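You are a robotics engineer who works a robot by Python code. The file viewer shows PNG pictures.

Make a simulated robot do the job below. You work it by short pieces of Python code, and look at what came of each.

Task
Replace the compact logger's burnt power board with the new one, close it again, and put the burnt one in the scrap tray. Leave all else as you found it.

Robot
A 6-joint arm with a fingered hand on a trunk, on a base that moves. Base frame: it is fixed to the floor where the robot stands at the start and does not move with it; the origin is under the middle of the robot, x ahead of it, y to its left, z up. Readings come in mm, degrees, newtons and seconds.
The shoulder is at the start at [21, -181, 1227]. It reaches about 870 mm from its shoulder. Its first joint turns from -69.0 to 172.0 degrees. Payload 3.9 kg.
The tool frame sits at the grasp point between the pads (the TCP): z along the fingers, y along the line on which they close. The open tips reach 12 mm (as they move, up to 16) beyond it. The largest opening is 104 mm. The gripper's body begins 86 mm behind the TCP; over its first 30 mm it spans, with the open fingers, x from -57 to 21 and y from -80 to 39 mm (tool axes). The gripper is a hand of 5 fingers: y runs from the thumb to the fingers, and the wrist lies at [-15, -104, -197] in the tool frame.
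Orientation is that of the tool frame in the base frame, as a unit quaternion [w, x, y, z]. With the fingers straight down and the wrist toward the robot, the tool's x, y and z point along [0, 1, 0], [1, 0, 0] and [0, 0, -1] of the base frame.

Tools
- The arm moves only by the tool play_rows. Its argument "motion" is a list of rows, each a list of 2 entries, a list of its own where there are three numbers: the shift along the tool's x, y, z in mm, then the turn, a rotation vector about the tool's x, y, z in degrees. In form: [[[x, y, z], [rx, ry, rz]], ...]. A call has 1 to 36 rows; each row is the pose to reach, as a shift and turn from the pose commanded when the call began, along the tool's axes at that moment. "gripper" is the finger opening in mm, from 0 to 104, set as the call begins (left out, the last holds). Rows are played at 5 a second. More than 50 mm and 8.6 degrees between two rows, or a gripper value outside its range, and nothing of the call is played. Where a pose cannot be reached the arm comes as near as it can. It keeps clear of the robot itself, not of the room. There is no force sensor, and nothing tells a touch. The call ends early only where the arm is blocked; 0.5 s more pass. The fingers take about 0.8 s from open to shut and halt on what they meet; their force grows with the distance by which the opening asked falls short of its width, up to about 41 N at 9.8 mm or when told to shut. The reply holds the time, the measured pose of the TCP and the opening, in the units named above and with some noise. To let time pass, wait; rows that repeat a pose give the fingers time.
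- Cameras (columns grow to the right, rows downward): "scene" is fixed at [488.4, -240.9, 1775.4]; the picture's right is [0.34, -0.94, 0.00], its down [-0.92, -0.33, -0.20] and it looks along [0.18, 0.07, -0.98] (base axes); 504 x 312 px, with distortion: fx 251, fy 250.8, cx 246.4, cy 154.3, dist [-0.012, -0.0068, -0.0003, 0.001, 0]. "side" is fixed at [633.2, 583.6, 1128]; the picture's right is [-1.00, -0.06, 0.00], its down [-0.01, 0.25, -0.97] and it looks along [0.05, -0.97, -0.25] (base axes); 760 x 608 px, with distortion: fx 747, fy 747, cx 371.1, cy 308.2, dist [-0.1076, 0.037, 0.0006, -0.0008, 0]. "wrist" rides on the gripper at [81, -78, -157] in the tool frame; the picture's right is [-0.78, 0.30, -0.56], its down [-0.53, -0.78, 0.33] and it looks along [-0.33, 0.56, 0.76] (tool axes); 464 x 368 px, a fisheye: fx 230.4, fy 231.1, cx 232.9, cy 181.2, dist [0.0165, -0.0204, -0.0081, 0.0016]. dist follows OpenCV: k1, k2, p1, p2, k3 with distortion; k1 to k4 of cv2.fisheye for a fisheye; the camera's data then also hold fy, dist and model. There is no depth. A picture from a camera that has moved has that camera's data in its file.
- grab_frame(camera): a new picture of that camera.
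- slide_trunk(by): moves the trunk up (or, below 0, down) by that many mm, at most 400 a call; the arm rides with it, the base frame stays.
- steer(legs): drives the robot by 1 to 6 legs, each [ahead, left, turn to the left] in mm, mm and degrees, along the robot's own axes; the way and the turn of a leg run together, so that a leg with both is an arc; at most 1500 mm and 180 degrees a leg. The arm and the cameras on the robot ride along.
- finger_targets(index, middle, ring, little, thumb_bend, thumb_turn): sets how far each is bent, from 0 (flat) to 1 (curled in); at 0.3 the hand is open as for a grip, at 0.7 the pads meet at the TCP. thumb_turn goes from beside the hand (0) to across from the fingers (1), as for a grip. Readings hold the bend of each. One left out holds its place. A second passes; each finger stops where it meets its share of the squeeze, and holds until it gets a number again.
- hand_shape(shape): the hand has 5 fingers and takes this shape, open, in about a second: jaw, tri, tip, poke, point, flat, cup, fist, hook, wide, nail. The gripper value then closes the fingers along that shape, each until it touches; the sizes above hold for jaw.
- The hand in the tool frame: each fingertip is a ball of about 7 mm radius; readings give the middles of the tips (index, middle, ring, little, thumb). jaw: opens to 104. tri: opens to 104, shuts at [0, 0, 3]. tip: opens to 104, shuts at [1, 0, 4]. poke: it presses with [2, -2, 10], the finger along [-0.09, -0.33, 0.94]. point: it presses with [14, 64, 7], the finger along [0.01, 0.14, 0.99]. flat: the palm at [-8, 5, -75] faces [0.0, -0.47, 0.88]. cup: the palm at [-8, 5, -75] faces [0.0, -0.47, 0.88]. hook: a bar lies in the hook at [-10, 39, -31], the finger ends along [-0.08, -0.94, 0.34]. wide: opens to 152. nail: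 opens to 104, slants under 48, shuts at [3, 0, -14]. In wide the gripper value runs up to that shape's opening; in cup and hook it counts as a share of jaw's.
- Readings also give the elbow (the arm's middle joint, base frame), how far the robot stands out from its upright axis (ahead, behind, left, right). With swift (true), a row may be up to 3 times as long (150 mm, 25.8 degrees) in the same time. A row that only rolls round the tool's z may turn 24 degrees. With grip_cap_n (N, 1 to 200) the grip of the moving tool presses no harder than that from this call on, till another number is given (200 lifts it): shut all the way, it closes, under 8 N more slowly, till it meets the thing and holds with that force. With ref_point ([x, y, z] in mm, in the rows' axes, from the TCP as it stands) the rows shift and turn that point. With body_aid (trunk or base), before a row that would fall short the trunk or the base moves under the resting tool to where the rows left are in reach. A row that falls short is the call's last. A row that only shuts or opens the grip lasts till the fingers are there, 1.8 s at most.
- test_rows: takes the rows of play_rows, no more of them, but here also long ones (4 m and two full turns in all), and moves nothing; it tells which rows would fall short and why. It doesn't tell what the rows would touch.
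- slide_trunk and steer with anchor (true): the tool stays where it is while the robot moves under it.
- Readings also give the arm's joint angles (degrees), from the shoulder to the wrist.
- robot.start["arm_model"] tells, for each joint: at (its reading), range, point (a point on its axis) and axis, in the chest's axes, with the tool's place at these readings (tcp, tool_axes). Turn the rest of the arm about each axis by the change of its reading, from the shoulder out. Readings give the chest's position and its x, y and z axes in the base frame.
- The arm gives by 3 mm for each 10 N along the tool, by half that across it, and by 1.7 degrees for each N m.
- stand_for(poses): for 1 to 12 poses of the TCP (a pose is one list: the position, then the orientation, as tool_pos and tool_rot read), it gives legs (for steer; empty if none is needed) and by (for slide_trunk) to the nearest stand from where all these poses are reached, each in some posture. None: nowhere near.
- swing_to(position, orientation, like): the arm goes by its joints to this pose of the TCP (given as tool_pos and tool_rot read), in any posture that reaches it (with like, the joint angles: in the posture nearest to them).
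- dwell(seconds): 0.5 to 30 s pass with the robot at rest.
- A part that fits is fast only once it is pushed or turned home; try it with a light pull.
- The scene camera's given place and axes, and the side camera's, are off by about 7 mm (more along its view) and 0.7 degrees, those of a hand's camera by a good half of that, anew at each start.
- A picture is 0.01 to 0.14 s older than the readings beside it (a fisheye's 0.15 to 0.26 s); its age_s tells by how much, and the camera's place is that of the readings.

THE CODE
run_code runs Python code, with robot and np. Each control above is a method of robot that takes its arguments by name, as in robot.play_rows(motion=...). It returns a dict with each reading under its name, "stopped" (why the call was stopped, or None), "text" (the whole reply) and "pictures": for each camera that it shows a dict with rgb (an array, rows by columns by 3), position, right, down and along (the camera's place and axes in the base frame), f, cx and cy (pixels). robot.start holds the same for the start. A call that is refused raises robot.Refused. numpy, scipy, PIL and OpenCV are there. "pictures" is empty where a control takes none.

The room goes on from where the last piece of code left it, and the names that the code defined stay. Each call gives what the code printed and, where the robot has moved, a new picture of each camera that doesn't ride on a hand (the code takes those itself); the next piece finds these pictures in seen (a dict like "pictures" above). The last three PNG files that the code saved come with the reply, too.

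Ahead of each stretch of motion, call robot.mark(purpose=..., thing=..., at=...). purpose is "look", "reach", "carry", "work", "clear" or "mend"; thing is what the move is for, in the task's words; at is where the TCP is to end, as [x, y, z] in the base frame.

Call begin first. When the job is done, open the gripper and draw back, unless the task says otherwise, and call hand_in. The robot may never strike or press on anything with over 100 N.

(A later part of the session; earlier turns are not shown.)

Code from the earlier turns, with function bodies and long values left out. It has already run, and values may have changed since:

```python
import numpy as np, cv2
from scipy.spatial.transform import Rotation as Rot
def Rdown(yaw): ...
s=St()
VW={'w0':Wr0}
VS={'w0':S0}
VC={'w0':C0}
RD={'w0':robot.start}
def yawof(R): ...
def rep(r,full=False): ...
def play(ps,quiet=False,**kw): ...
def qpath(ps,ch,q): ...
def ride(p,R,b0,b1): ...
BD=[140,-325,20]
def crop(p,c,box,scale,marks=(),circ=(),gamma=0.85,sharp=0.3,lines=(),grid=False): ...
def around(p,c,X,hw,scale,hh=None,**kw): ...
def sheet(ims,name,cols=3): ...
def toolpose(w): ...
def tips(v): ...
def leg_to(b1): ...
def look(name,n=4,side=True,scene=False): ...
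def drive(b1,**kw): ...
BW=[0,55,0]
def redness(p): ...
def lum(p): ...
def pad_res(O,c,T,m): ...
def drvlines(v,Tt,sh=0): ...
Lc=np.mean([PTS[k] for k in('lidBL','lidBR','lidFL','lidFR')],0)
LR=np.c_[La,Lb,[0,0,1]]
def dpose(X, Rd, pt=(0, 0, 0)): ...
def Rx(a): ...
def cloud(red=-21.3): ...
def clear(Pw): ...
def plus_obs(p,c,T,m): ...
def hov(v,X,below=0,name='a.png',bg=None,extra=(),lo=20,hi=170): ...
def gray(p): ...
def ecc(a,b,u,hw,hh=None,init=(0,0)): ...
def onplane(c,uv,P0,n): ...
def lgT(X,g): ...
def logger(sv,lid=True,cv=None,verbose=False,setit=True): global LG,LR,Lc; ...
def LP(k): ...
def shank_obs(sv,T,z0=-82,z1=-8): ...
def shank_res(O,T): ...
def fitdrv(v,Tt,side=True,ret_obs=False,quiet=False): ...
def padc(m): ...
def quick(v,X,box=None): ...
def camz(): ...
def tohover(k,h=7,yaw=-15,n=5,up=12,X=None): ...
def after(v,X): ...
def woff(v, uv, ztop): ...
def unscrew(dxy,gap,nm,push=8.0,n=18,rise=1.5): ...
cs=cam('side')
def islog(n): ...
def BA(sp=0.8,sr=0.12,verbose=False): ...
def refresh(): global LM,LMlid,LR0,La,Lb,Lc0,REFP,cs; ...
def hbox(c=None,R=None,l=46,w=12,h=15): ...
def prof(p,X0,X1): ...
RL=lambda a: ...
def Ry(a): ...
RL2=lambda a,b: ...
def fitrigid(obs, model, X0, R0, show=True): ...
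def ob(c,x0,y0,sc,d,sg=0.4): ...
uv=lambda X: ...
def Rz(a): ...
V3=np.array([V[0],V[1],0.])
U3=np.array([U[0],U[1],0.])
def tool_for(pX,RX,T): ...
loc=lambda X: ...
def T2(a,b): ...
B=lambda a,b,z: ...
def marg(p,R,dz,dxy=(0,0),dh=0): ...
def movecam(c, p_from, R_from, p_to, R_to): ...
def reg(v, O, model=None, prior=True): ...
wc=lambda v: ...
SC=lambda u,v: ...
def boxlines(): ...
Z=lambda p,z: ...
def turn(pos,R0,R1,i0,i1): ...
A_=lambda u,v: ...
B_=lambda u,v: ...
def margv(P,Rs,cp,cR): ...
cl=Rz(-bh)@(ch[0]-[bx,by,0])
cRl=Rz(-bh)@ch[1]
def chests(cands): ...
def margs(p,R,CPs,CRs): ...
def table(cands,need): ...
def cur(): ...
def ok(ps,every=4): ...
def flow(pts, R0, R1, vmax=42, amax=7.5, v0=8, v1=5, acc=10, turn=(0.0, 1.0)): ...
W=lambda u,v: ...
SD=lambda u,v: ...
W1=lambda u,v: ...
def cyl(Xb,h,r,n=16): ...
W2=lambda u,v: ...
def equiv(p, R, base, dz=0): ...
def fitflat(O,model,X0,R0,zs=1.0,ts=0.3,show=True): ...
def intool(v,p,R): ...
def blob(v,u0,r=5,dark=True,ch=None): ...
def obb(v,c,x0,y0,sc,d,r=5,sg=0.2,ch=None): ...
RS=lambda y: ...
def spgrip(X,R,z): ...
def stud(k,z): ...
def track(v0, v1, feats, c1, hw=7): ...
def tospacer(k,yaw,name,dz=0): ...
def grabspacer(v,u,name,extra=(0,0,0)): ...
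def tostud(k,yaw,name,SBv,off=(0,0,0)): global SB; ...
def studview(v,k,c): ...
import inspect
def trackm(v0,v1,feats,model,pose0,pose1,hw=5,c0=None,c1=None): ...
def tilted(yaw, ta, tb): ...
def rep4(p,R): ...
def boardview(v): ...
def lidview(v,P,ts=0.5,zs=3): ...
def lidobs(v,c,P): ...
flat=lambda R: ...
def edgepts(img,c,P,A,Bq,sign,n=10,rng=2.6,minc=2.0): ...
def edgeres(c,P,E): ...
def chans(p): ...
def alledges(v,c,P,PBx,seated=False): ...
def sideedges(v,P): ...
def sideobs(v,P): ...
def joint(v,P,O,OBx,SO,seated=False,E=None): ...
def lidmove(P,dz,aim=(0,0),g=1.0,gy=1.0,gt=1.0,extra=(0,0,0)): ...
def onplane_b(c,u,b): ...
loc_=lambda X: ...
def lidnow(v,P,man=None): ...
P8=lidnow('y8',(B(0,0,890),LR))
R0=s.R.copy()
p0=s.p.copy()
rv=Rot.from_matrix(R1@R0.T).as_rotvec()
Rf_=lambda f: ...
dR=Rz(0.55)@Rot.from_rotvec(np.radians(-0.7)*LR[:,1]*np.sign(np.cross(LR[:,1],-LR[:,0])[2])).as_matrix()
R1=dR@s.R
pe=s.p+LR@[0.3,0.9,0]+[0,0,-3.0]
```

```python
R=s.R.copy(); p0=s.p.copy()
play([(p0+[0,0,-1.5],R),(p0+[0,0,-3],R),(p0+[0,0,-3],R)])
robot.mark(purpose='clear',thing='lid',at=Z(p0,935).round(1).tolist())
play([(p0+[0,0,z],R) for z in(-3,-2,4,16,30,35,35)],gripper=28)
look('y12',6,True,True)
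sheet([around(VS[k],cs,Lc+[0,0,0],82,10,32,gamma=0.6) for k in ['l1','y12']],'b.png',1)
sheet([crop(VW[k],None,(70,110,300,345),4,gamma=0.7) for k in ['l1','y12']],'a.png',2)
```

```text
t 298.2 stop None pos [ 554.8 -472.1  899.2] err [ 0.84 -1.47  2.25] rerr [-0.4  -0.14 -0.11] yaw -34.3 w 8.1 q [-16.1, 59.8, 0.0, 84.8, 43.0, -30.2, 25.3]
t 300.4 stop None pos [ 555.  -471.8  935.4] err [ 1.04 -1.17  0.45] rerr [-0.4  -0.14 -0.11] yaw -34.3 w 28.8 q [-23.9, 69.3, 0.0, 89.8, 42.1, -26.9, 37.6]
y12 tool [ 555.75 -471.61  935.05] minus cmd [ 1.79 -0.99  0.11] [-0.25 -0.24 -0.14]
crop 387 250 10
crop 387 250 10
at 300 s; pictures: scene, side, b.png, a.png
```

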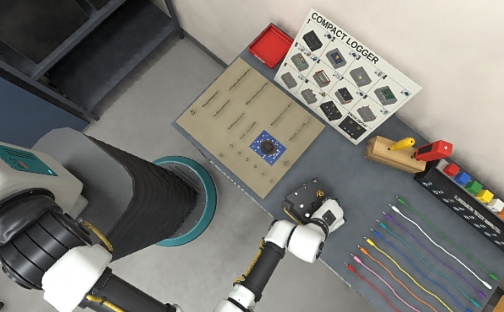

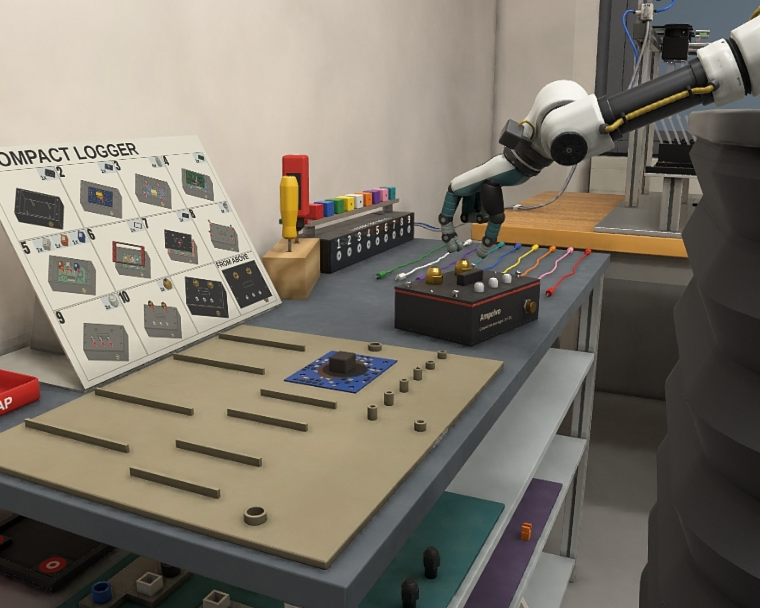

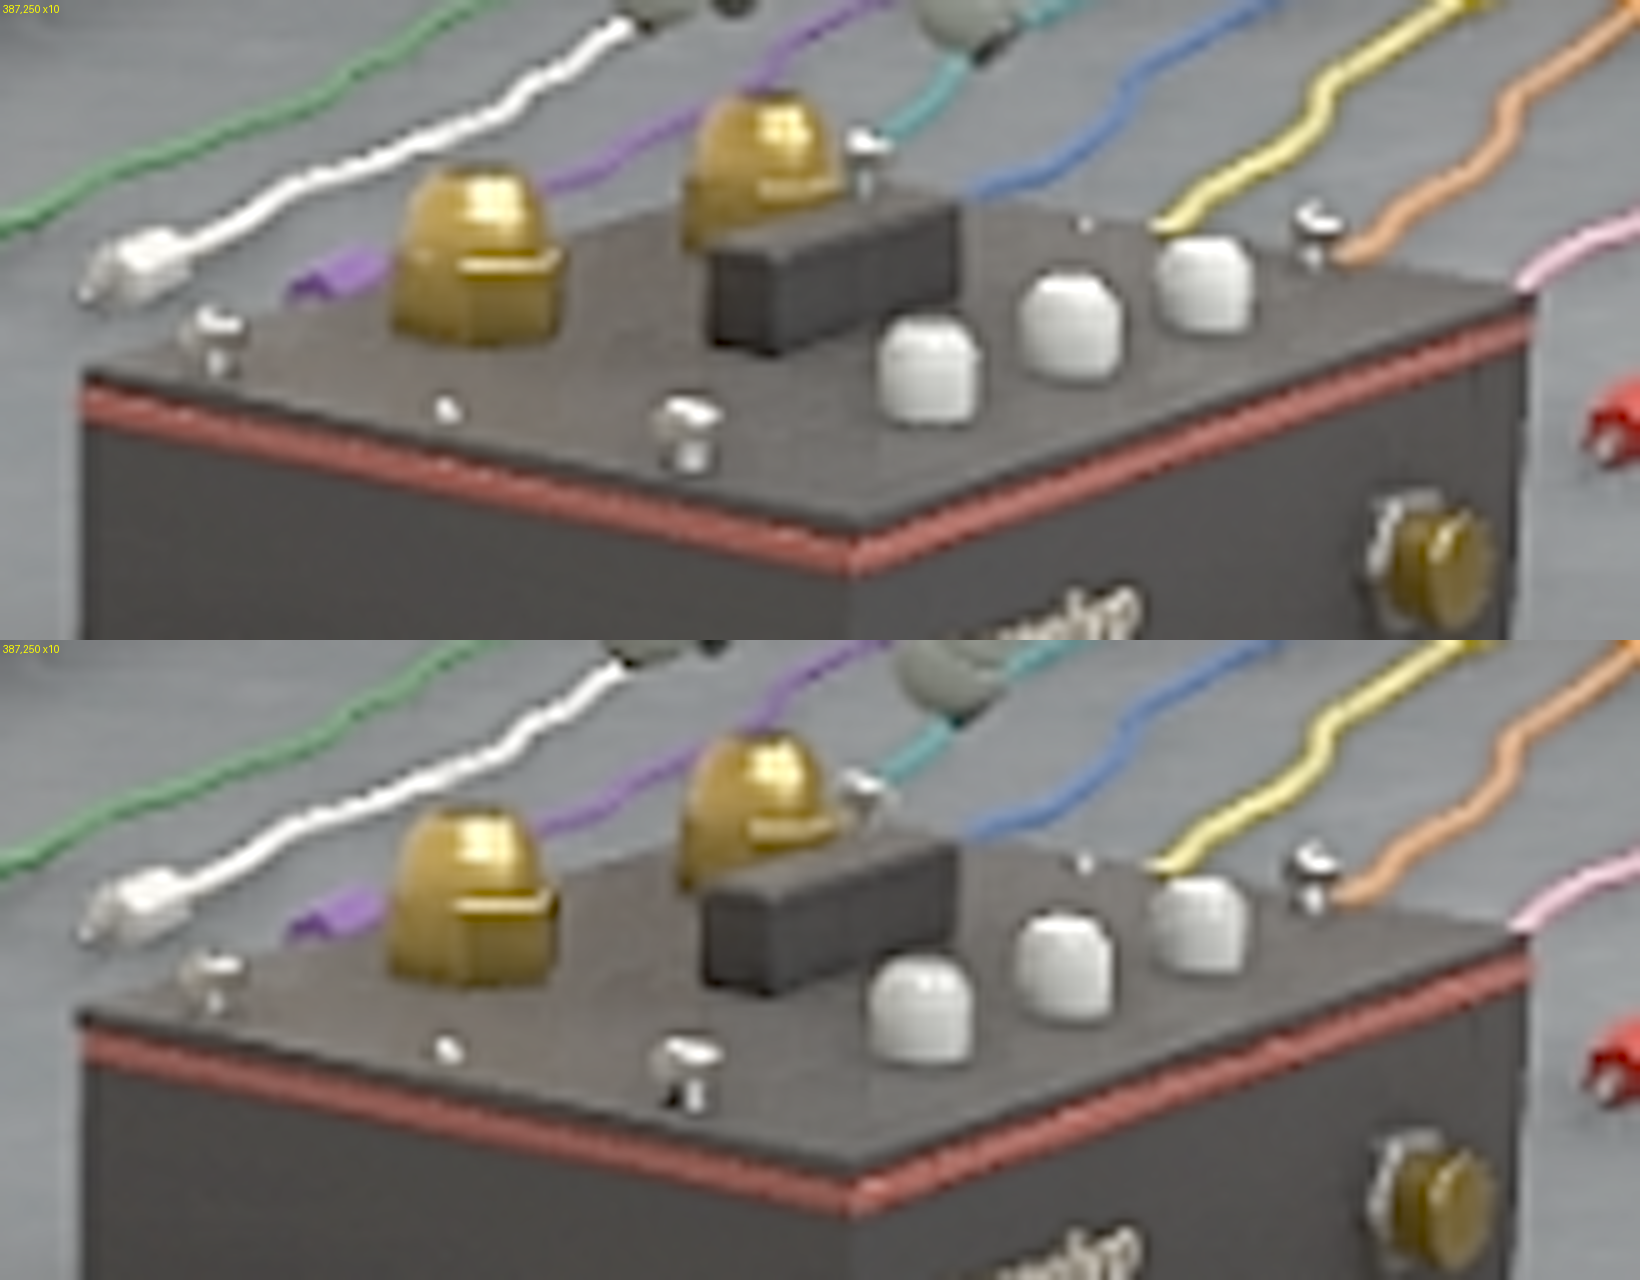

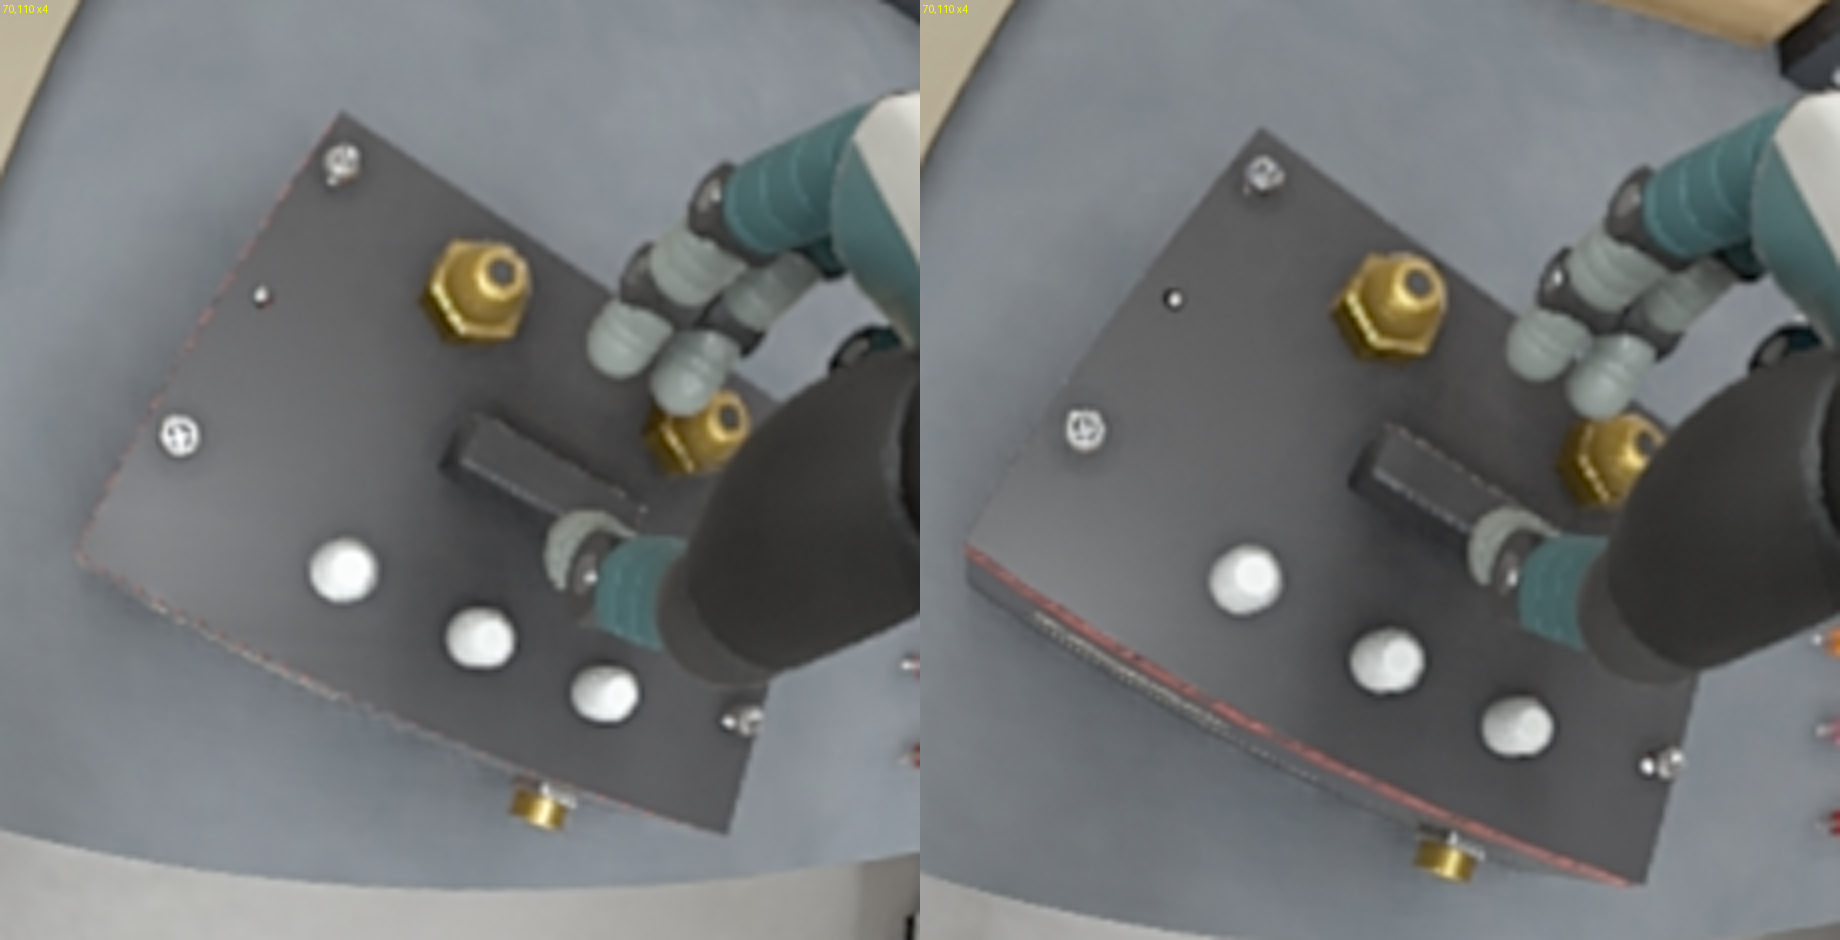

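```python
for p,R,r in s.log:
    if r['clock']<104: print(round(r['clock'],1),p.round(1).tolist(),'y%.1f'%yawof(R),np.degrees(R[2,:2]).round(1).tolist(),'e',(np.array(r['tool_pos'])-p).round(1).tolist(),'w',r['width'],r['robot x, y, heading'],r['chest position'][2],np.round(r['joint angles']).astype(int).tolist())
for k in VW:
    if k[0] in 'wfd' or k in('h1','h2','h3','h4','h5','h18'): print(k,RD[k]['clock'],RD[k]['tool_pos'],k in VS,k in VC)
```

```text
10.8 [841.5, -739.5, 1005.0] y-0.7 [0.0, 0.0] e [-1.5, 0.4, -0.2] w 72.3 [138.1, -320.9, 19.8] 1338.9 [34, 46, 0, 61, 38, -65, -1]
12.6 [841.5, -739.5, 1005.0] y-0.5 [-0.1, -0.2] e [0.6, -0.2, 0.9] w 30.7 [138.1, -320.9, 19.8] 1338.9 [35, 46, 0, 60, 38, -65, -1]
15.0 [841.5, -739.5, 1095.0] y-0.5 [-0.1, -0.2] e [1.3, 0.3, 0.8] w 31.0 [138.1, -320.9, 19.8] 1338.9 [41, 50, 0, 66, 38, -77, 1]
20.0 [543.3, -566.6, 1071.2] y-15.0 [0.7, -0.2] e [1.3, 0.4, -1.3] w 30.9 [0.1, 56.3, -0.0] 1338.4 [45, 46, 0, 59, 38, -74, -7]
21.4 [542.6, -566.1, 1062.2] y-15.0 [0.7, -0.2] e [0.9, -0.6, 3.7] w 31.6 [0.1, 56.3, -0.0] 1338.9 [44, 45, 0, 58, 38, -73, -8]
24.9 [542.6, -566.1, 1058.7] y-15.0 [0.7, -0.2] e [0.5, -0.7, 4.3] w 31.4 [0.1, 56.2, -0.0] 1338.7 [44, 45, 0, 58, 38, -73, -9]
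26.5 [542.6, -566.1, 1098.7] y-15.0 [0.7, -0.2] e [1.0, 1.0, -0.7] w 31.0 [0.1, 56.2, -0.0] 1338.2 [47, 46, 0, 60, 38, -77, -7]
29.5 [482.9, -488.4, 964.3] y-71.2 [-2.3, 46.1] e [-0.4, -1.0, 1.7] w 30.7 [0.1, 56.3, -0.0] 1338.8 [12, 18, 0, 63, -78, -66, 102]
31.2 [480.7, -478.1, 949.8] y-71.2 [-2.3, 46.1] e [-0.5, 0.1, 1.5] w 31.2 [0.1, 56.3, -0.0] 1338.8 [12, 17, 0, 62, -80, -67, 105]
35.0 [480.1, -519.5, 1073.6] y-11.0 [1.7, -0.3] e [-1.1, -1.3, 0.4] w 31.2 [0.1, 56.3, -0.0] 1338.3 [14, 64, 0, 90, 59, -67, 12]
36.7 [480.4, -519.5, 1060.6] y-11.0 [1.7, -0.3] e [-2.7, -2.3, 4.9] w 31.2 [0.1, 56.3, -0.0] 1339.6 [14, 63, 0, 89, 58, -67, 11]
38.8 [480.4, -519.5, 1058.1] y-11.0 [1.7, -0.3] e [-1.8, -1.6, 6.9] w 31.0 [0.1, 56.3, -0.0] 1339.6 [14, 63, 0, 89, 58, -66, 11]
43.8 [480.4, -519.5, 1061.1] y-11.0 [1.7, -0.3] e [-0.9, 0.4, 8.2] w 31.6 [0.1, 56.3, -0.0] 1338.2 [14, 63, 0, 89, 58, -67, 11]
50.5 [480.4, -519.5, 1101.1] y-11.0 [1.7, -0.3] e [0.3, 0.4, 0.4] w 31.2 [0.1, 56.3, -0.0] 1339.1 [17, 66, 0, 91, 60, -70, 12]
52.5 [543.6, -566.1, 1074.5] y-15.1 [1.6, 0.7] e [-1.3, -1.9, 1.2] w 31.0 [0.1, 56.3, -0.0] 1338.8 [44, 46, 0, 60, 40, -74, -8]
57.8 [544.0, -565.8, 1060.7] y-15.1 [1.6, 0.7] e [-0.6, -1.3, 5.0] w 30.9 [0.1, 56.3, -0.0] 1339.2 [45, 46, 0, 58, 39, -72, -8]
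59.7 [544.0, -565.8, 1089.8] y-15.1 [1.6, 0.7] e [1.5, 0.4, -0.3] w 30.8 [0.1, 56.3, -0.0] 1339.2 [46, 46, 0, 60, 39, -76, -7]
64.1 [543.3, -565.4, 1060.2] y-15.1 [1.6, 0.7] e [-0.2, -1.8, 8.3] w 31.4 [0.1, 56.3, -0.0] 1338.7 [44, 46, 0, 59, 40, -72, -8]
66.1 [543.3, -565.4, 1092.2] y-15.1 [1.6, 0.7] e [1.7, -0.4, 1.0] w 30.8 [0.1, 56.3, -0.0] 1338.7 [46, 46, 0, 60, 39, -76, -7]
68.2 [643.7, -437.6, 1074.2] y-14.2 [1.7, 0.9] e [-0.5, -1.1, 1.4] w 30.8 [0.1, 56.3, -0.0] 1339.3 [54, 27, 0, 56, 19, -74, -1]
73.5 [642.0, -436.6, 1056.7] y-14.2 [1.7, 0.9] e [-1.0, -1.7, 9.7] w 31.8 [0.1, 56.3, -0.0] 1338.9 [53, 27, 0, 55, 19, -72, -1]
75.4 [642.0, -436.6, 1087.7] y-14.2 [1.7, 0.9] e [-1.4, -0.3, -0.0] w 30.7 [0.1, 56.3, -0.0] 1337.7 [54, 27, 0, 58, 19, -76, -1]
76.9 [580.0, -389.0, 1074.4] y-13.9 [1.9, 0.5] e [-0.3, -0.7, 1.5] w 30.7 [0.1, 56.3, -0.0] 1339.7 [37, 30, 0, 86, 23, -86, 10]
82.3 [579.6, -389.4, 1056.7] y-13.9 [1.9, 0.5] e [-2.6, -0.2, 10.8] w 31.4 [0.1, 56.3, -0.0] 1338.6 [36, 30, 0, 85, 23, -84, 10]
84.1 [579.6, -389.4, 1087.7] y-13.9 [1.9, 0.5] e [0.2, 0.2, 1.4] w 31.4 [0.1, 56.3, -0.0] 1338.6 [38, 30, 0, 86, 23, -88, 11]
86.2 [521.8, -574.3, 1097.6] y-20.4 [2.1, 0.9] e [0.7, -1.2, -0.4] w 31.4 [0.1, 56.3, -0.0] 1339.0 [39, 51, 0, 68, 42, -75, 3]
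90.9 [842.4, -739.3, 1056.1] y-0.3 [2.3, 0.6] e [2.4, -0.7, -0.5] w 31.4 [144.3, -323.2, 20.4] 1339.2 [32, 53, 0, 68, 45, -69, 4]
92.2 [842.4, -739.3, 1007.1] y-0.3 [2.3, 0.6] e [0.8, -3.0, -0.8] w 31.4 [144.3, -323.2, 20.4] 1338.8 [29, 50, 0, 64, 44, -63, 2]
94.3 [842.4, -740.8, 1087.1] y-0.3 [2.3, 0.6] e [0.2, -2.2, -1.8] w 65.5 [144.3, -323.2, 20.4] 1338.8 [34, 54, 0, 69, 46, -73, 4]
102.0 [553.4, -469.4, 938.2] y-37.9 [0.0, 0.0] e [-1.1, 1.7, -1.9] w 30.9 [376.7, 306.8, -16.4] 1337.9 [-1, 65, 0, 69, 64, -43, 4]
103.8 [551.6, -471.3, 896.2] y-37.9 [0.0, 0.0] e [0.5, -1.0, 2.9] w 30.9 [376.7, 306.8, -16.4] 1337.9 [6, 58, 0, 61, 62, -43, -5]
w0 0.0 [368.5, -296.0, 938.6] True True
w1 2.0 [366.3, -296.2, 1047.2] True False
w2 6.3 [508.8, -626.2, 1104.5] True True
w3 9.4 [830.1, -737.9, 1104.8] True False
w4 10.8 [840.0, -739.1, 1004.8] True False
w5 11.3 [840.0, -738.9, 1005.0] True False
w6 12.6 [842.1, -739.7, 1005.9] True False
w7 15.0 [842.8, -739.2, 1095.8] True False
w8 18.3 [521.9, -579.2, 1094.9] True False
h1 20.0 [544.6, -566.2, 1069.9] True False
h2 21.4 [543.5, -566.7, 1065.9] True False
h3 23.4 [543.6, -566.3, 1063.4] True False
h4 24.9 [543.1, -566.8, 1063.0] True False
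h5 26.5 [543.6, -565.1, 1098.0] True False
f1 29.5 [482.5, -489.4, 966.0] True False
f2 31.2 [480.2, -478.0, 951.3] True False
h18 84.1 [579.8, -389.2, 1089.1] True False
d1 89.4 [853.5, -724.5, 1097.8] True False
d2 92.2 [843.2, -742.3, 1006.3] True False
d3 94.3 [842.6, -743.0, 1085.3] True True
at 300 s; pictures: none, as the robot has not moved
```

```python
sheet([around(VS[k],cs,[842,-738,960],34,5,70,gamma=0.7) for k in ['w0','d3','y12']]+[crop(VS[k],None,(450,190,590,330),5,gamma=0.7).resize((700,700)).crop((180,0,520,700)) for k in ['f1','f2']],'a.png',5)
E_=lambda v_,z:569*U3+v_*V3+[0,0,z]
print(U3,V3,uv(Lc),uv(np.array([521.5,-288.2,0])))
crop(VS['y12'],cs,(300,230,700,600),3.6,gamma=0.65,lines=[[E_(-100,822.5),E_(-100,700)],[E_(-100,822.5),E_(300,822.5),E_(-700,822.5)],[E_(300,792.5),E_(-700,792.5)]]).save('b.png')
sheet([crop(VW[k],None,(100,120,330,340),2.8,gamma=0.75) for k in ['w3','w4','w7','f1','f2','d3']],'c.png',3)
```

```text
crop 262 134 5
crop 262 134 5
crop 262 134 5
[ 0.93 -0.37  0.  ] [0.37 0.93 0.  ] [ 686.6 -233.8  883.2] [591.1 -74.8   0. ]
at 300 s; pictures: a.png, b.png, c.png
```

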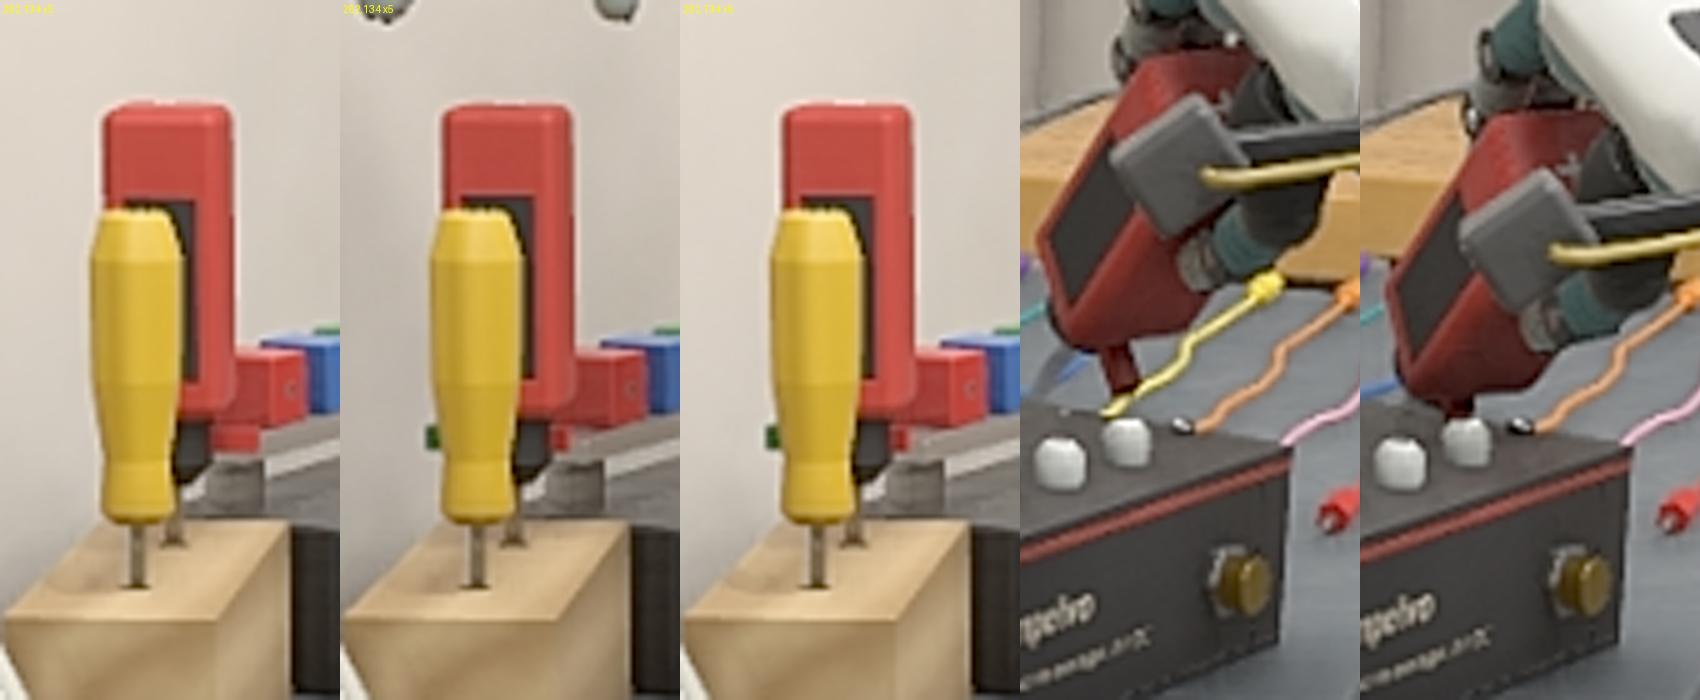

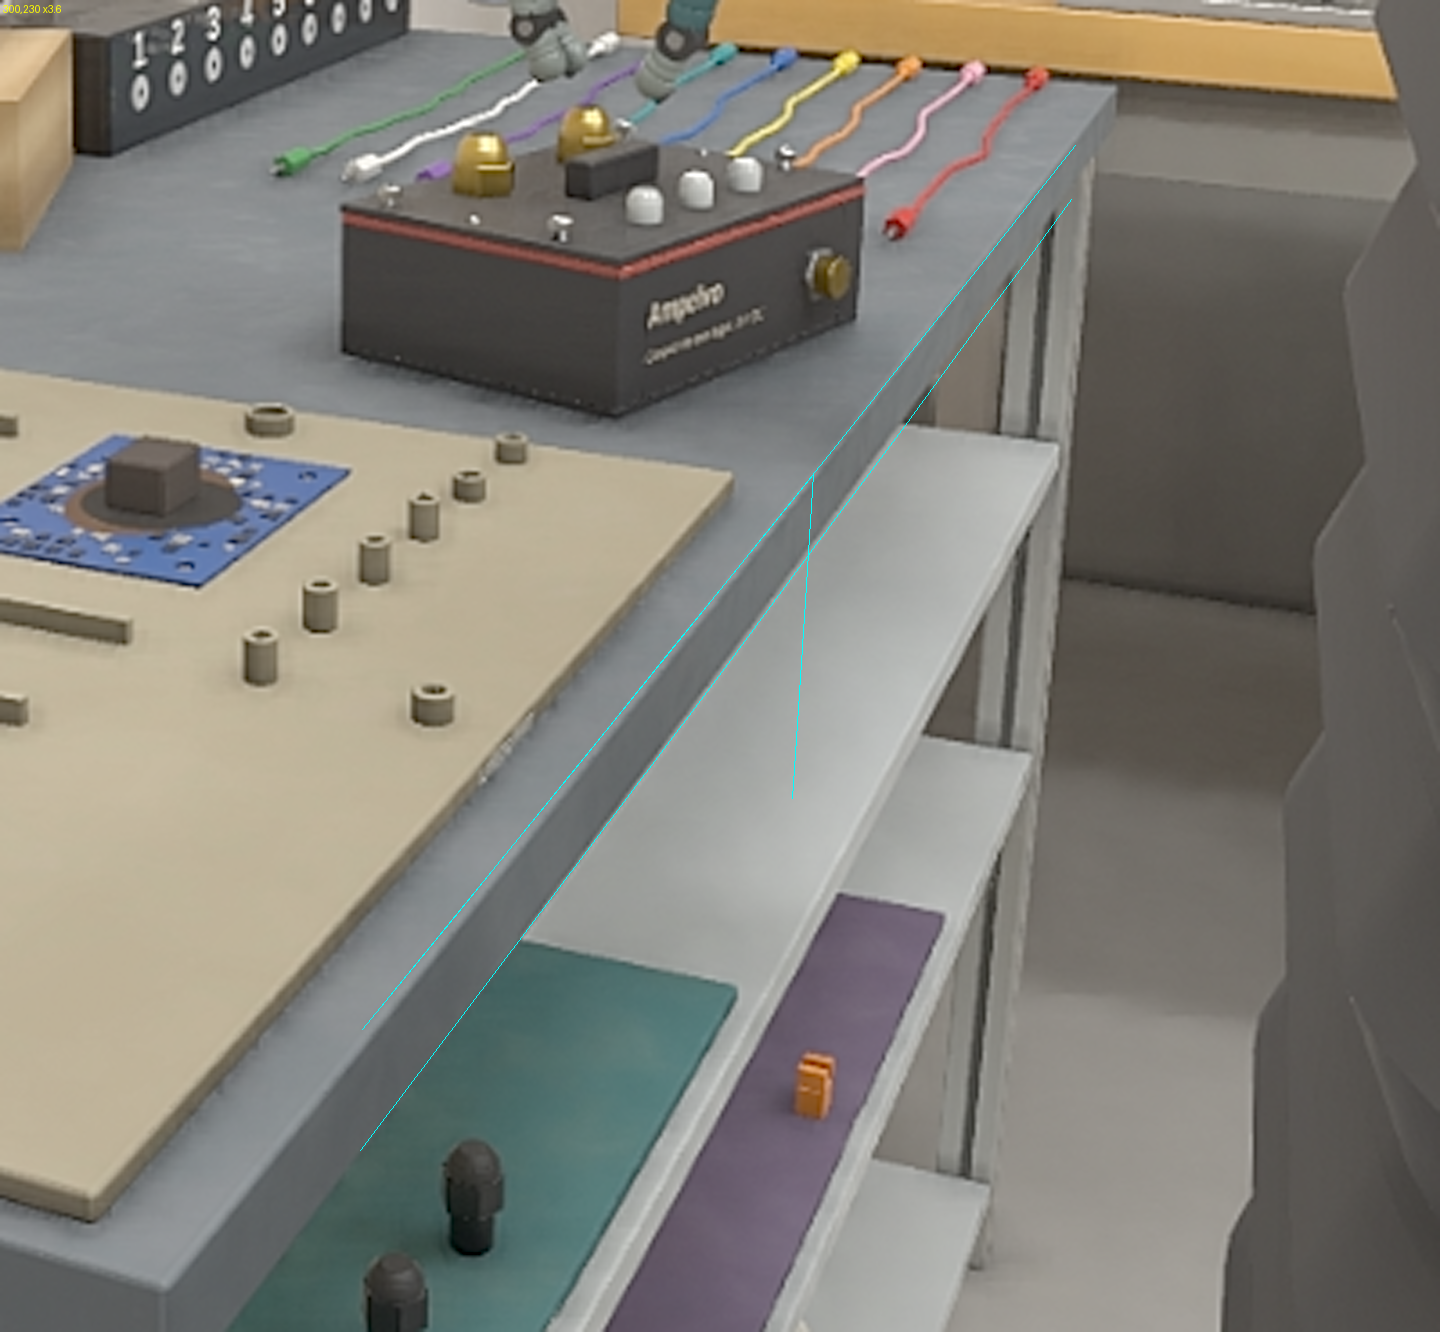

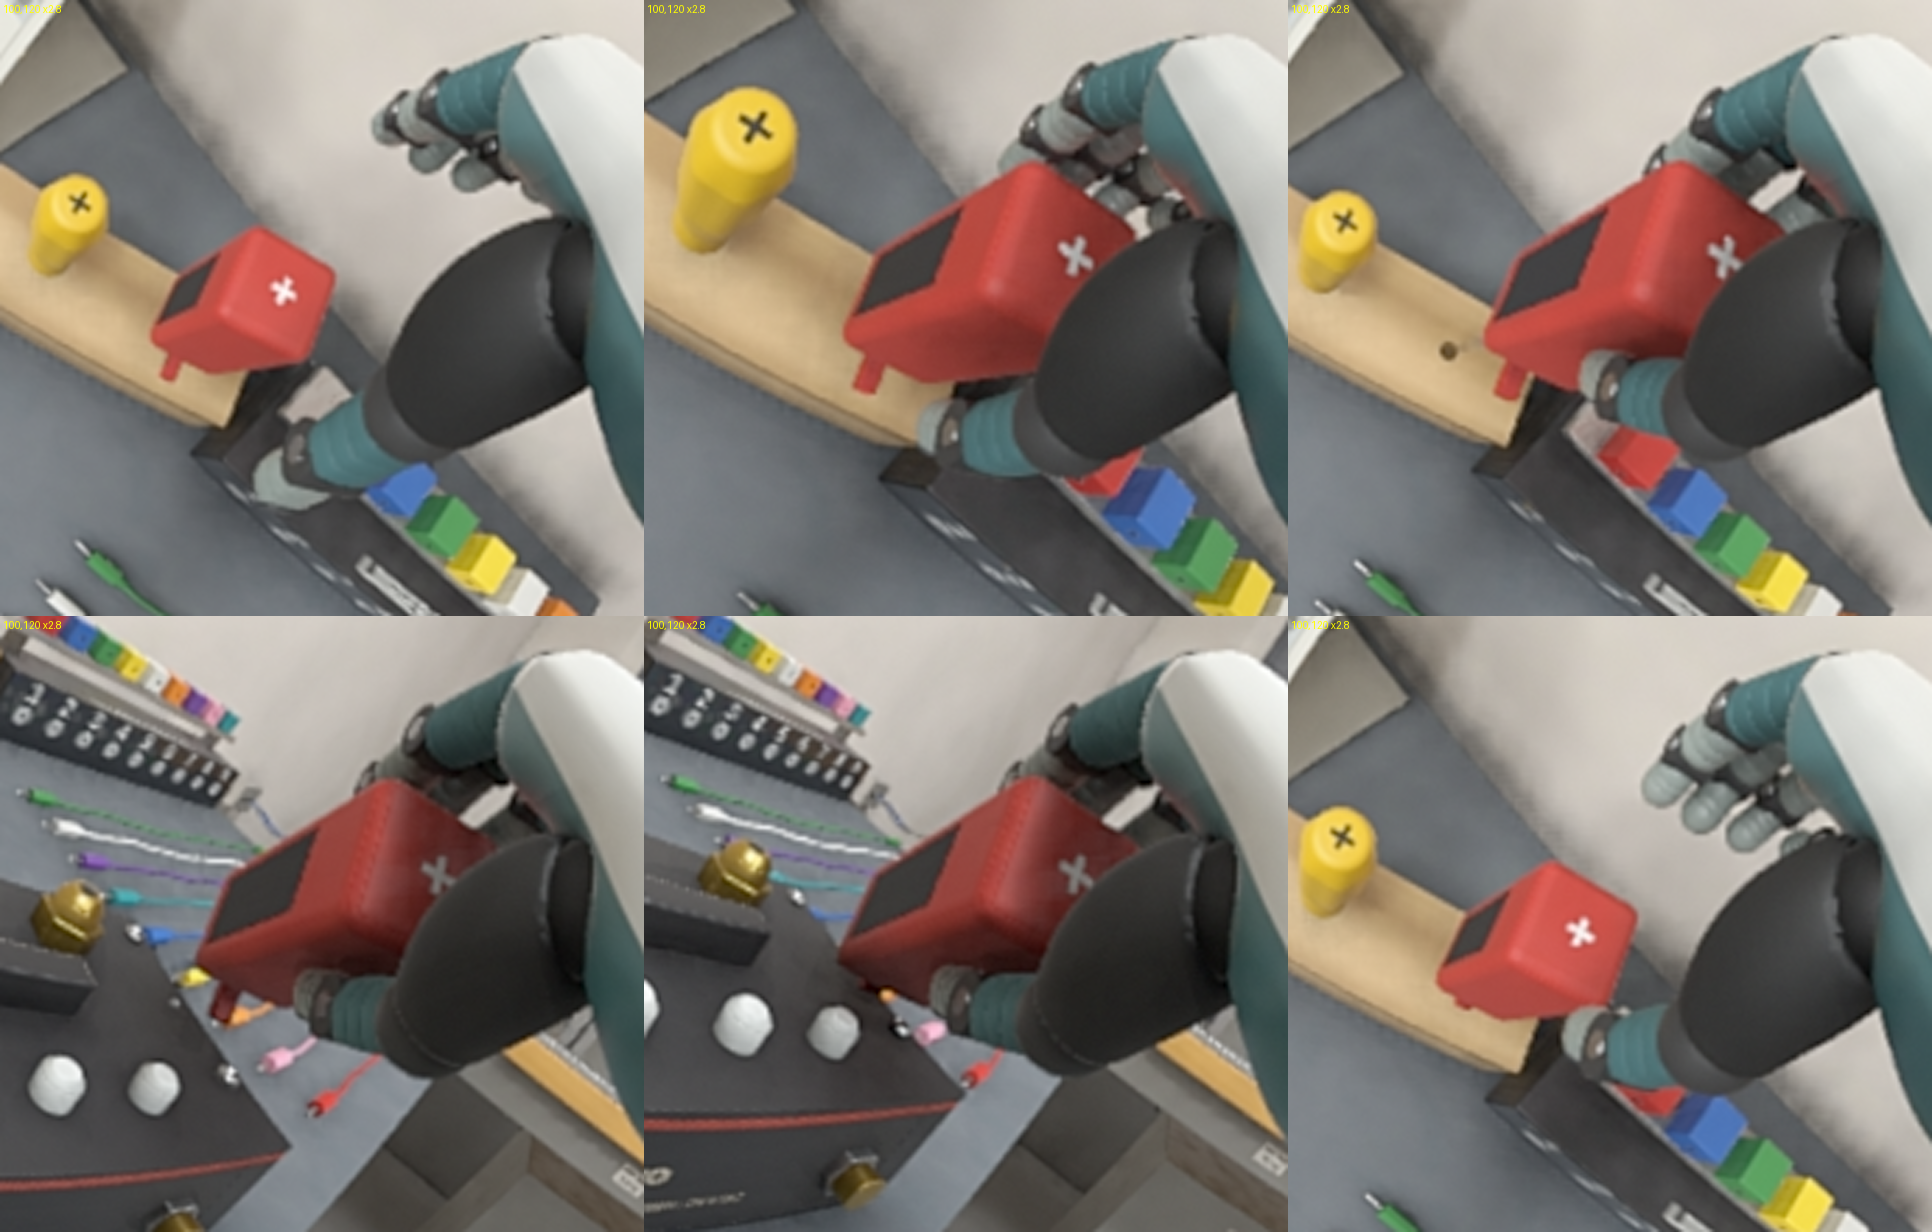

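```python
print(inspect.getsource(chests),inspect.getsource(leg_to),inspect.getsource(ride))
print(s.last['stands out'],s.last['trunk travel left (down, up)'],s.last['chest position'],BD,BW)
need={'hov':(np.array([841.5,-739.5,1100]),Rdown(-0.7)),'grip':(np.array([841.5,-739.5,1005]),Rdown(-0.7))}
for v_ in (-160,-100,-40,20): need['e%d'%v_]=(545*U3+v_*V3+[0,0,894],Rdown(-21.4)); need['f%d'%v_]=(515*U3+v_*V3+[0,0,1000],Rdown(-21.4))
for k in ['FL','BL','BR','FR']: need[k]=(LP('scr'+k)+[0,0,176],Rdown(-15))
table([(140,-325,20,0),(0,55,0,0),(30,55,0,0),(0,100,0,0),(60,30,10,0),(100,0,20,0),(50,-60,20,0),(0,55,10,0),(80,-100,30,0)],need)
```

```text
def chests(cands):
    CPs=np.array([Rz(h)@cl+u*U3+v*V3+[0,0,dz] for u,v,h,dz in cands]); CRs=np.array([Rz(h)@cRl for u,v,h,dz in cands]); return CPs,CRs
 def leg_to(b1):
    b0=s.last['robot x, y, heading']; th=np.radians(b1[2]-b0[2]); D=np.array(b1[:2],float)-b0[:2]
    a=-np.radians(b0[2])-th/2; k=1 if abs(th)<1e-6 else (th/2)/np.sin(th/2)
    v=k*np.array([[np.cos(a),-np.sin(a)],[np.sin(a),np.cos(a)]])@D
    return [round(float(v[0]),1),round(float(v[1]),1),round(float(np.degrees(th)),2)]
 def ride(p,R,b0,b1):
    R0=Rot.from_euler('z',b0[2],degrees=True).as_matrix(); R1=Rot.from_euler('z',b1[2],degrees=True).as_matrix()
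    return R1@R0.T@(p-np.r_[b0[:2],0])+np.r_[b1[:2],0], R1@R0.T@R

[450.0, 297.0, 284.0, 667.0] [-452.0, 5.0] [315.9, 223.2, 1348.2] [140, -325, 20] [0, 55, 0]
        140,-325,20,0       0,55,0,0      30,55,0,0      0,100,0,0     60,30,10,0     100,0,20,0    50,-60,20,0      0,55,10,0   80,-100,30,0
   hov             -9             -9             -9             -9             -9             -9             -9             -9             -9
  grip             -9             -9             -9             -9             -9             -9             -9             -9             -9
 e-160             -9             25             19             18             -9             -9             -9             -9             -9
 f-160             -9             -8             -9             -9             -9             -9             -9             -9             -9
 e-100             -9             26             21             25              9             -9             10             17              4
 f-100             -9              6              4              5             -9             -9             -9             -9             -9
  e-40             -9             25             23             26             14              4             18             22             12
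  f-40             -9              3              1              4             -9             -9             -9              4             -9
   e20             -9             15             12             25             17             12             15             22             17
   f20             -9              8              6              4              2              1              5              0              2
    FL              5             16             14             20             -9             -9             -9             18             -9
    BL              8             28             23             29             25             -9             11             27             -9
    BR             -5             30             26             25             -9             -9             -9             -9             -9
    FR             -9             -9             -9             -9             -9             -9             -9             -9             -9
at 300 s; pictures: none, as the robot has not moved
```

```python
print(cl,cRl)
dz=1348.2-cl[2]
def cd(x,y,h,z=1348): u_=uv(np.array([x,y,0.])); return (int(round(u_[0])),int(round(u_[1])),h,int(round(z-cl[2])))
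table([cd(140,-325,20),cd(0,55,0),cd(0,55,0,1338),cd(-30,55,0),cd(0,100,0),cd(-40,0,0),cd(0,55,-10),cd(-40,100,0),cd(-50,-50,0)],need)
```

```text
[ -25.61   -4.72 1248.9 ] [[ 1.    0.    0.03]
 [-0.    1.   -0.  ]
 [-0.03  0.    1.  ]]
       250,-250,20,99    -20,51,0,99    -20,51,0,89    -48,40,0,99    -37,93,0,99   -37,-15,0,99  -20,51,-10,99    -74,78,0,99   -28,-65,0,99
   hov             31             -9             -9             -9             -9             -9             -9             -9             -9
  grip             32             -9             -9             -9             -9             -9             -9             -9             -9
 e-160             -9             42             41             47             47             37             35             52             28
 f-160             -9             22             21             28             22             25             26             34             23
 e-100             -9             38             39             37             46             27             25             43             19
 f-100             -9             24             23             25             26             24             24             30             15
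  e-40             -9             27             27             27             35             18             15             33             11
  f-40             -9             23             21             25             24             14             11             26              5
   e20             -9             18             18             18             25             11              7             25              5
   f20             -9             14             13             15             24              5              1             23             -9
    FL             -9             31             30             34             35             32             33             39             31
    BL              9             36             37             18             21             29             15             -9             32
    BR             -9             31             31             23             13             36             23             -9             38
    FR             -9             26             25             35             27             37             34             33             32
at 300 s; pictures: none, as the robot has not moved
```

```python
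PH=np.array([838.0,-739.0,1098.0]); RH=Rdown(-0.7)
pe,R1=equiv(PH,RH,BD); p0=s.p.copy(); R0=s.R.copy(); print(pe,yawof(R1))
ps=flow([p0,p0+[0,0,70],pe-[30,-15,30],pe],R0,R1,v0=12,v1=8,amax=5)
# swept path of the hand during the drive
b0=s.last['robot x, y, heading']; leg=leg_to(BD); bb=np.array(b0,float); sw=[]
for i in range(20):
    th=np.radians(bb[2]+leg[2]/40); bb=bb+[ (np.cos(th)*leg[0]-np.sin(th)*leg[1])/20,(np.sin(th)*leg[0]+np.cos(th)*leg[1])/20,leg[2]/20]
    if i%3==1: print('base u',uv(np.r_[bb[:2],0])[0].round(),'hand',ride(pe,R1,b0,bb)[0].round())
if ok(ps):
    robot.mark(purpose='reach',thing='power screwdriver',at=[841.5,-739.5,1005])
    play(ps)
    rep(robot.hand_shape(shape='jaw'))
```

```text
[ 660.12 -529.48 1098.  ] -37.4
base u 226.0 hand [ 671. -555. 1098.]
base u 209.0 hand [ 691. -592. 1098.]
base u 200.0 hand [ 715. -627. 1098.]
base u 200.0 hand [ 741. -659. 1098.]
base u 208.0 hand [ 771. -689. 1098.]
base u 225.0 hand [ 803. -716. 1098.]
base u 250.0 hand [ 838. -739. 1098.]
min margin -19 end q [-54. 131.  66. 150. -18.  -5.] max dq 26.0 would fall short: row 2, 3 (row 2: the arm can't take that pose from this posture; short by 6.0 mm and 0.0 degrees; another posture of the arm reaches the last
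at 300 s; pictures: scene, side
```

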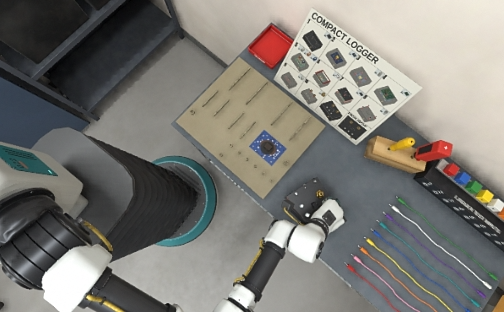

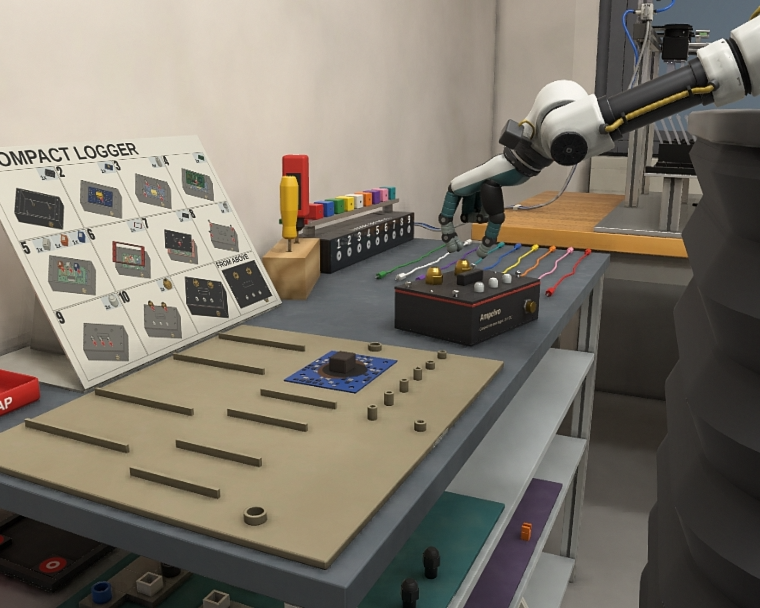

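```python
ch,q=cur()
for c1,c2,tn in [([45,0,15],[15,25,-80],0.5),([70,10,15],[30,40,-70],0.5),([70,0,25],[10,10,-60],0.4),([90,20,20],[10,20,-50],0.4)]:
    ps=flow([p0,p0+c1,pe+c2,pe],R0,R1,v0=12,v1=8,amax=5,turn=(0,tn)); o=qpath(ps,ch,q)
    print(c1,c2,[b[0].astype(int).tolist() for b in o]); ok(ps)
```

```text
[45, 0, 15] [15, 25, -80] [[-17, 66, 88, 46, -33, 29], [-7, 61, 87, 47, -42, 23], [4, 57, 83, 46, -53, 18], [16, 52, 78, 43, -62, 12], [24, 50, 74, 41, -67, 9], [30, 50, 71, 40, -70, 6], [34, 50, 69, 39, -72, 4], [37, 50, 68, 39, -74, 3], [38, 50, 68, 39, -75, 2]]
min margin 40 end q [ 38.  50.  68.  39. -75.   2.] max dq 12.0 every row is in reach
[70, 10, 15] [30, 40, -70] [[-16, 65, 89, 46, -34, 29], [-7, 60, 87, 45, -43, 24], [5, 55, 84, 43, -54, 19], [17, 50, 79, 40, -63, 14], [25, 49, 75, 39, -68, 10], [30, 49, 72, 38, -71, 7], [34, 49, 70, 39, -73, 5], [37, 50, 68, 39, -74, 3], [38, 50, 68, 39, -75, 2]]
min margin 40 end q [ 38.  50.  68.  39. -75.   2.] max dq 12.0 every row is in reach
[70, 0, 25] [10, 10, -60] [[-16, 66, 88, 46, -34, 29], [-7, 61, 86, 47, -43, 23], [5, 56, 82, 45, -55, 17], [16, 52, 78, 43, -62, 12], [24, 51, 73, 41, -67, 8], [30, 50, 70, 40, -70, 5], [34, 50, 68, 39, -72, 3], [37, 50, 68, 39, -74, 3], [38, 50, 68, 39, -75, 2]]
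min margin 40 end q [ 38.  50.  68.  39. -75.   2.] max dq 12.0 every row is in reach
[90, 20, 20] [10, 20, -50] [[-16, 65, 89, 45, -34, 30], [-7, 60, 88, 45, -44, 25], [5, 55, 84, 43, -55, 19], [15, 52, 80, 41, -63, 14], [23, 50, 76, 40, -67, 10], [29, 50, 73, 40, -70, 7], [33, 50, 70, 40, -73, 5], [36, 50, 68, 39, -74, 3], [38, 50, 68, 39, -75, 2]]
min margin 40 end q [ 38.  50.  68.  39. -75.   2.] max dq 12.0 every row is in reach
at 300 s; pictures: scene, side
```

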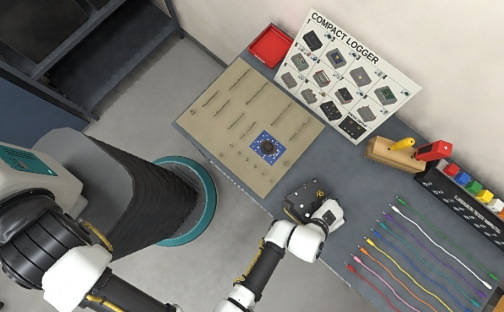

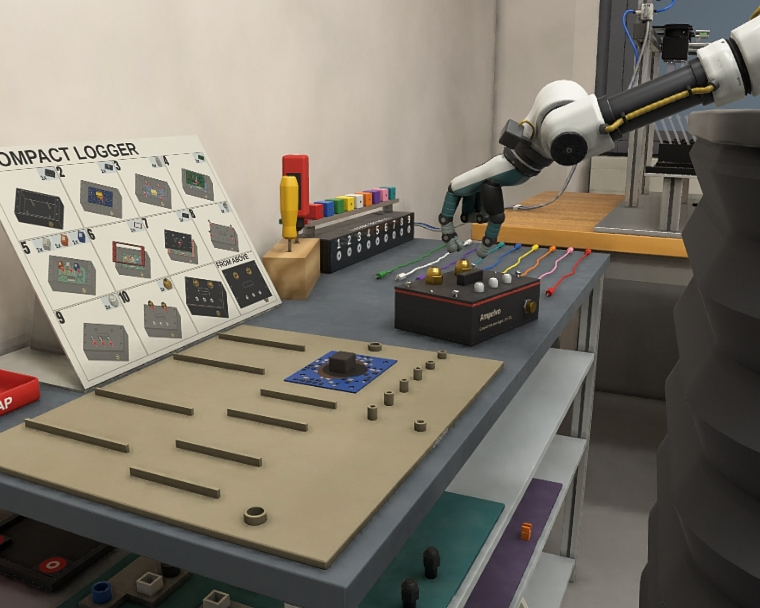

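```python
ps=flow([p0,p0+[55,0,25],pe+[0,10,-70],pe],R0,R1,vmax=34,v0=12,v1=8,amax=5,turn=(0,0.5))
if ok(ps):
    robot.mark(purpose='reach',thing='power screwdriver',at=[841.5,-739.5,1005])
    play(ps)
    rep(robot.hand_shape(shape='jaw'))
    drive(BD)
    look('z1',5,True,True); v='z1'; tp,tR=toolpose(v)
    sheet([crop(VW[k],wc(k),(100,130,280,320),4.5,gamma=0.75,marks=[[840.7,-737.4,1047.1],[840.2,-656.5,1016.6]]) for k in ['w3','z1']],'a.png',2)
    around(VS[v],cs,[842,-738,1020],60,7,70,gamma=0.8,circ=[(t,7) for t in tips(v)]).save('b.png')
```

```text
min margin 40 end q [ 38.  50.  68.  39. -75.   2.] max dq 12.0 every row is in reach
t 303.0 stop None pos [ 661.1 -528.6 1097.3] err [ 0.98  0.88 -0.7 ] rerr [-0.26  0.    0.02] yaw -37.4 w 28.8 q [36.9, 50.6, 0.0, 69.6, 39.4, -75.4, 3.5]
t 303.9 stop None pos [ 661.  -528.7 1097.2] err [ 0.88  0.78 -0.8 ] rerr [-0.26  0.    0.02] yaw -37.4 w 97.1 q [36.9, 50.7, 0.0, 69.6, 39.4, -75.4, 3.5]
leg [-227.4, -547.7, 36.7]
t 309.3 stop None pos [ 836.5 -739.7 1098.3] err [ 1.03 -3.38  0.3 ] rerr [-0.16 -0.16 -0.35] yaw -0.6 w 96.9 q [36.9, 50.7, 0.0, 69.7, 39.4, -75.5, 3.5]
[134.6, -327.2, 20.4] [110.9, -339.2, 1348.4] None
z1 tool [ 838.18 -738.21 1096.81] minus cmd [ 2.71 -1.89 -1.19] [-0.14 -0.32 -0.48]
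crop 235 100 7
at 311 s; pictures: scene, side, a.png, b.png
```

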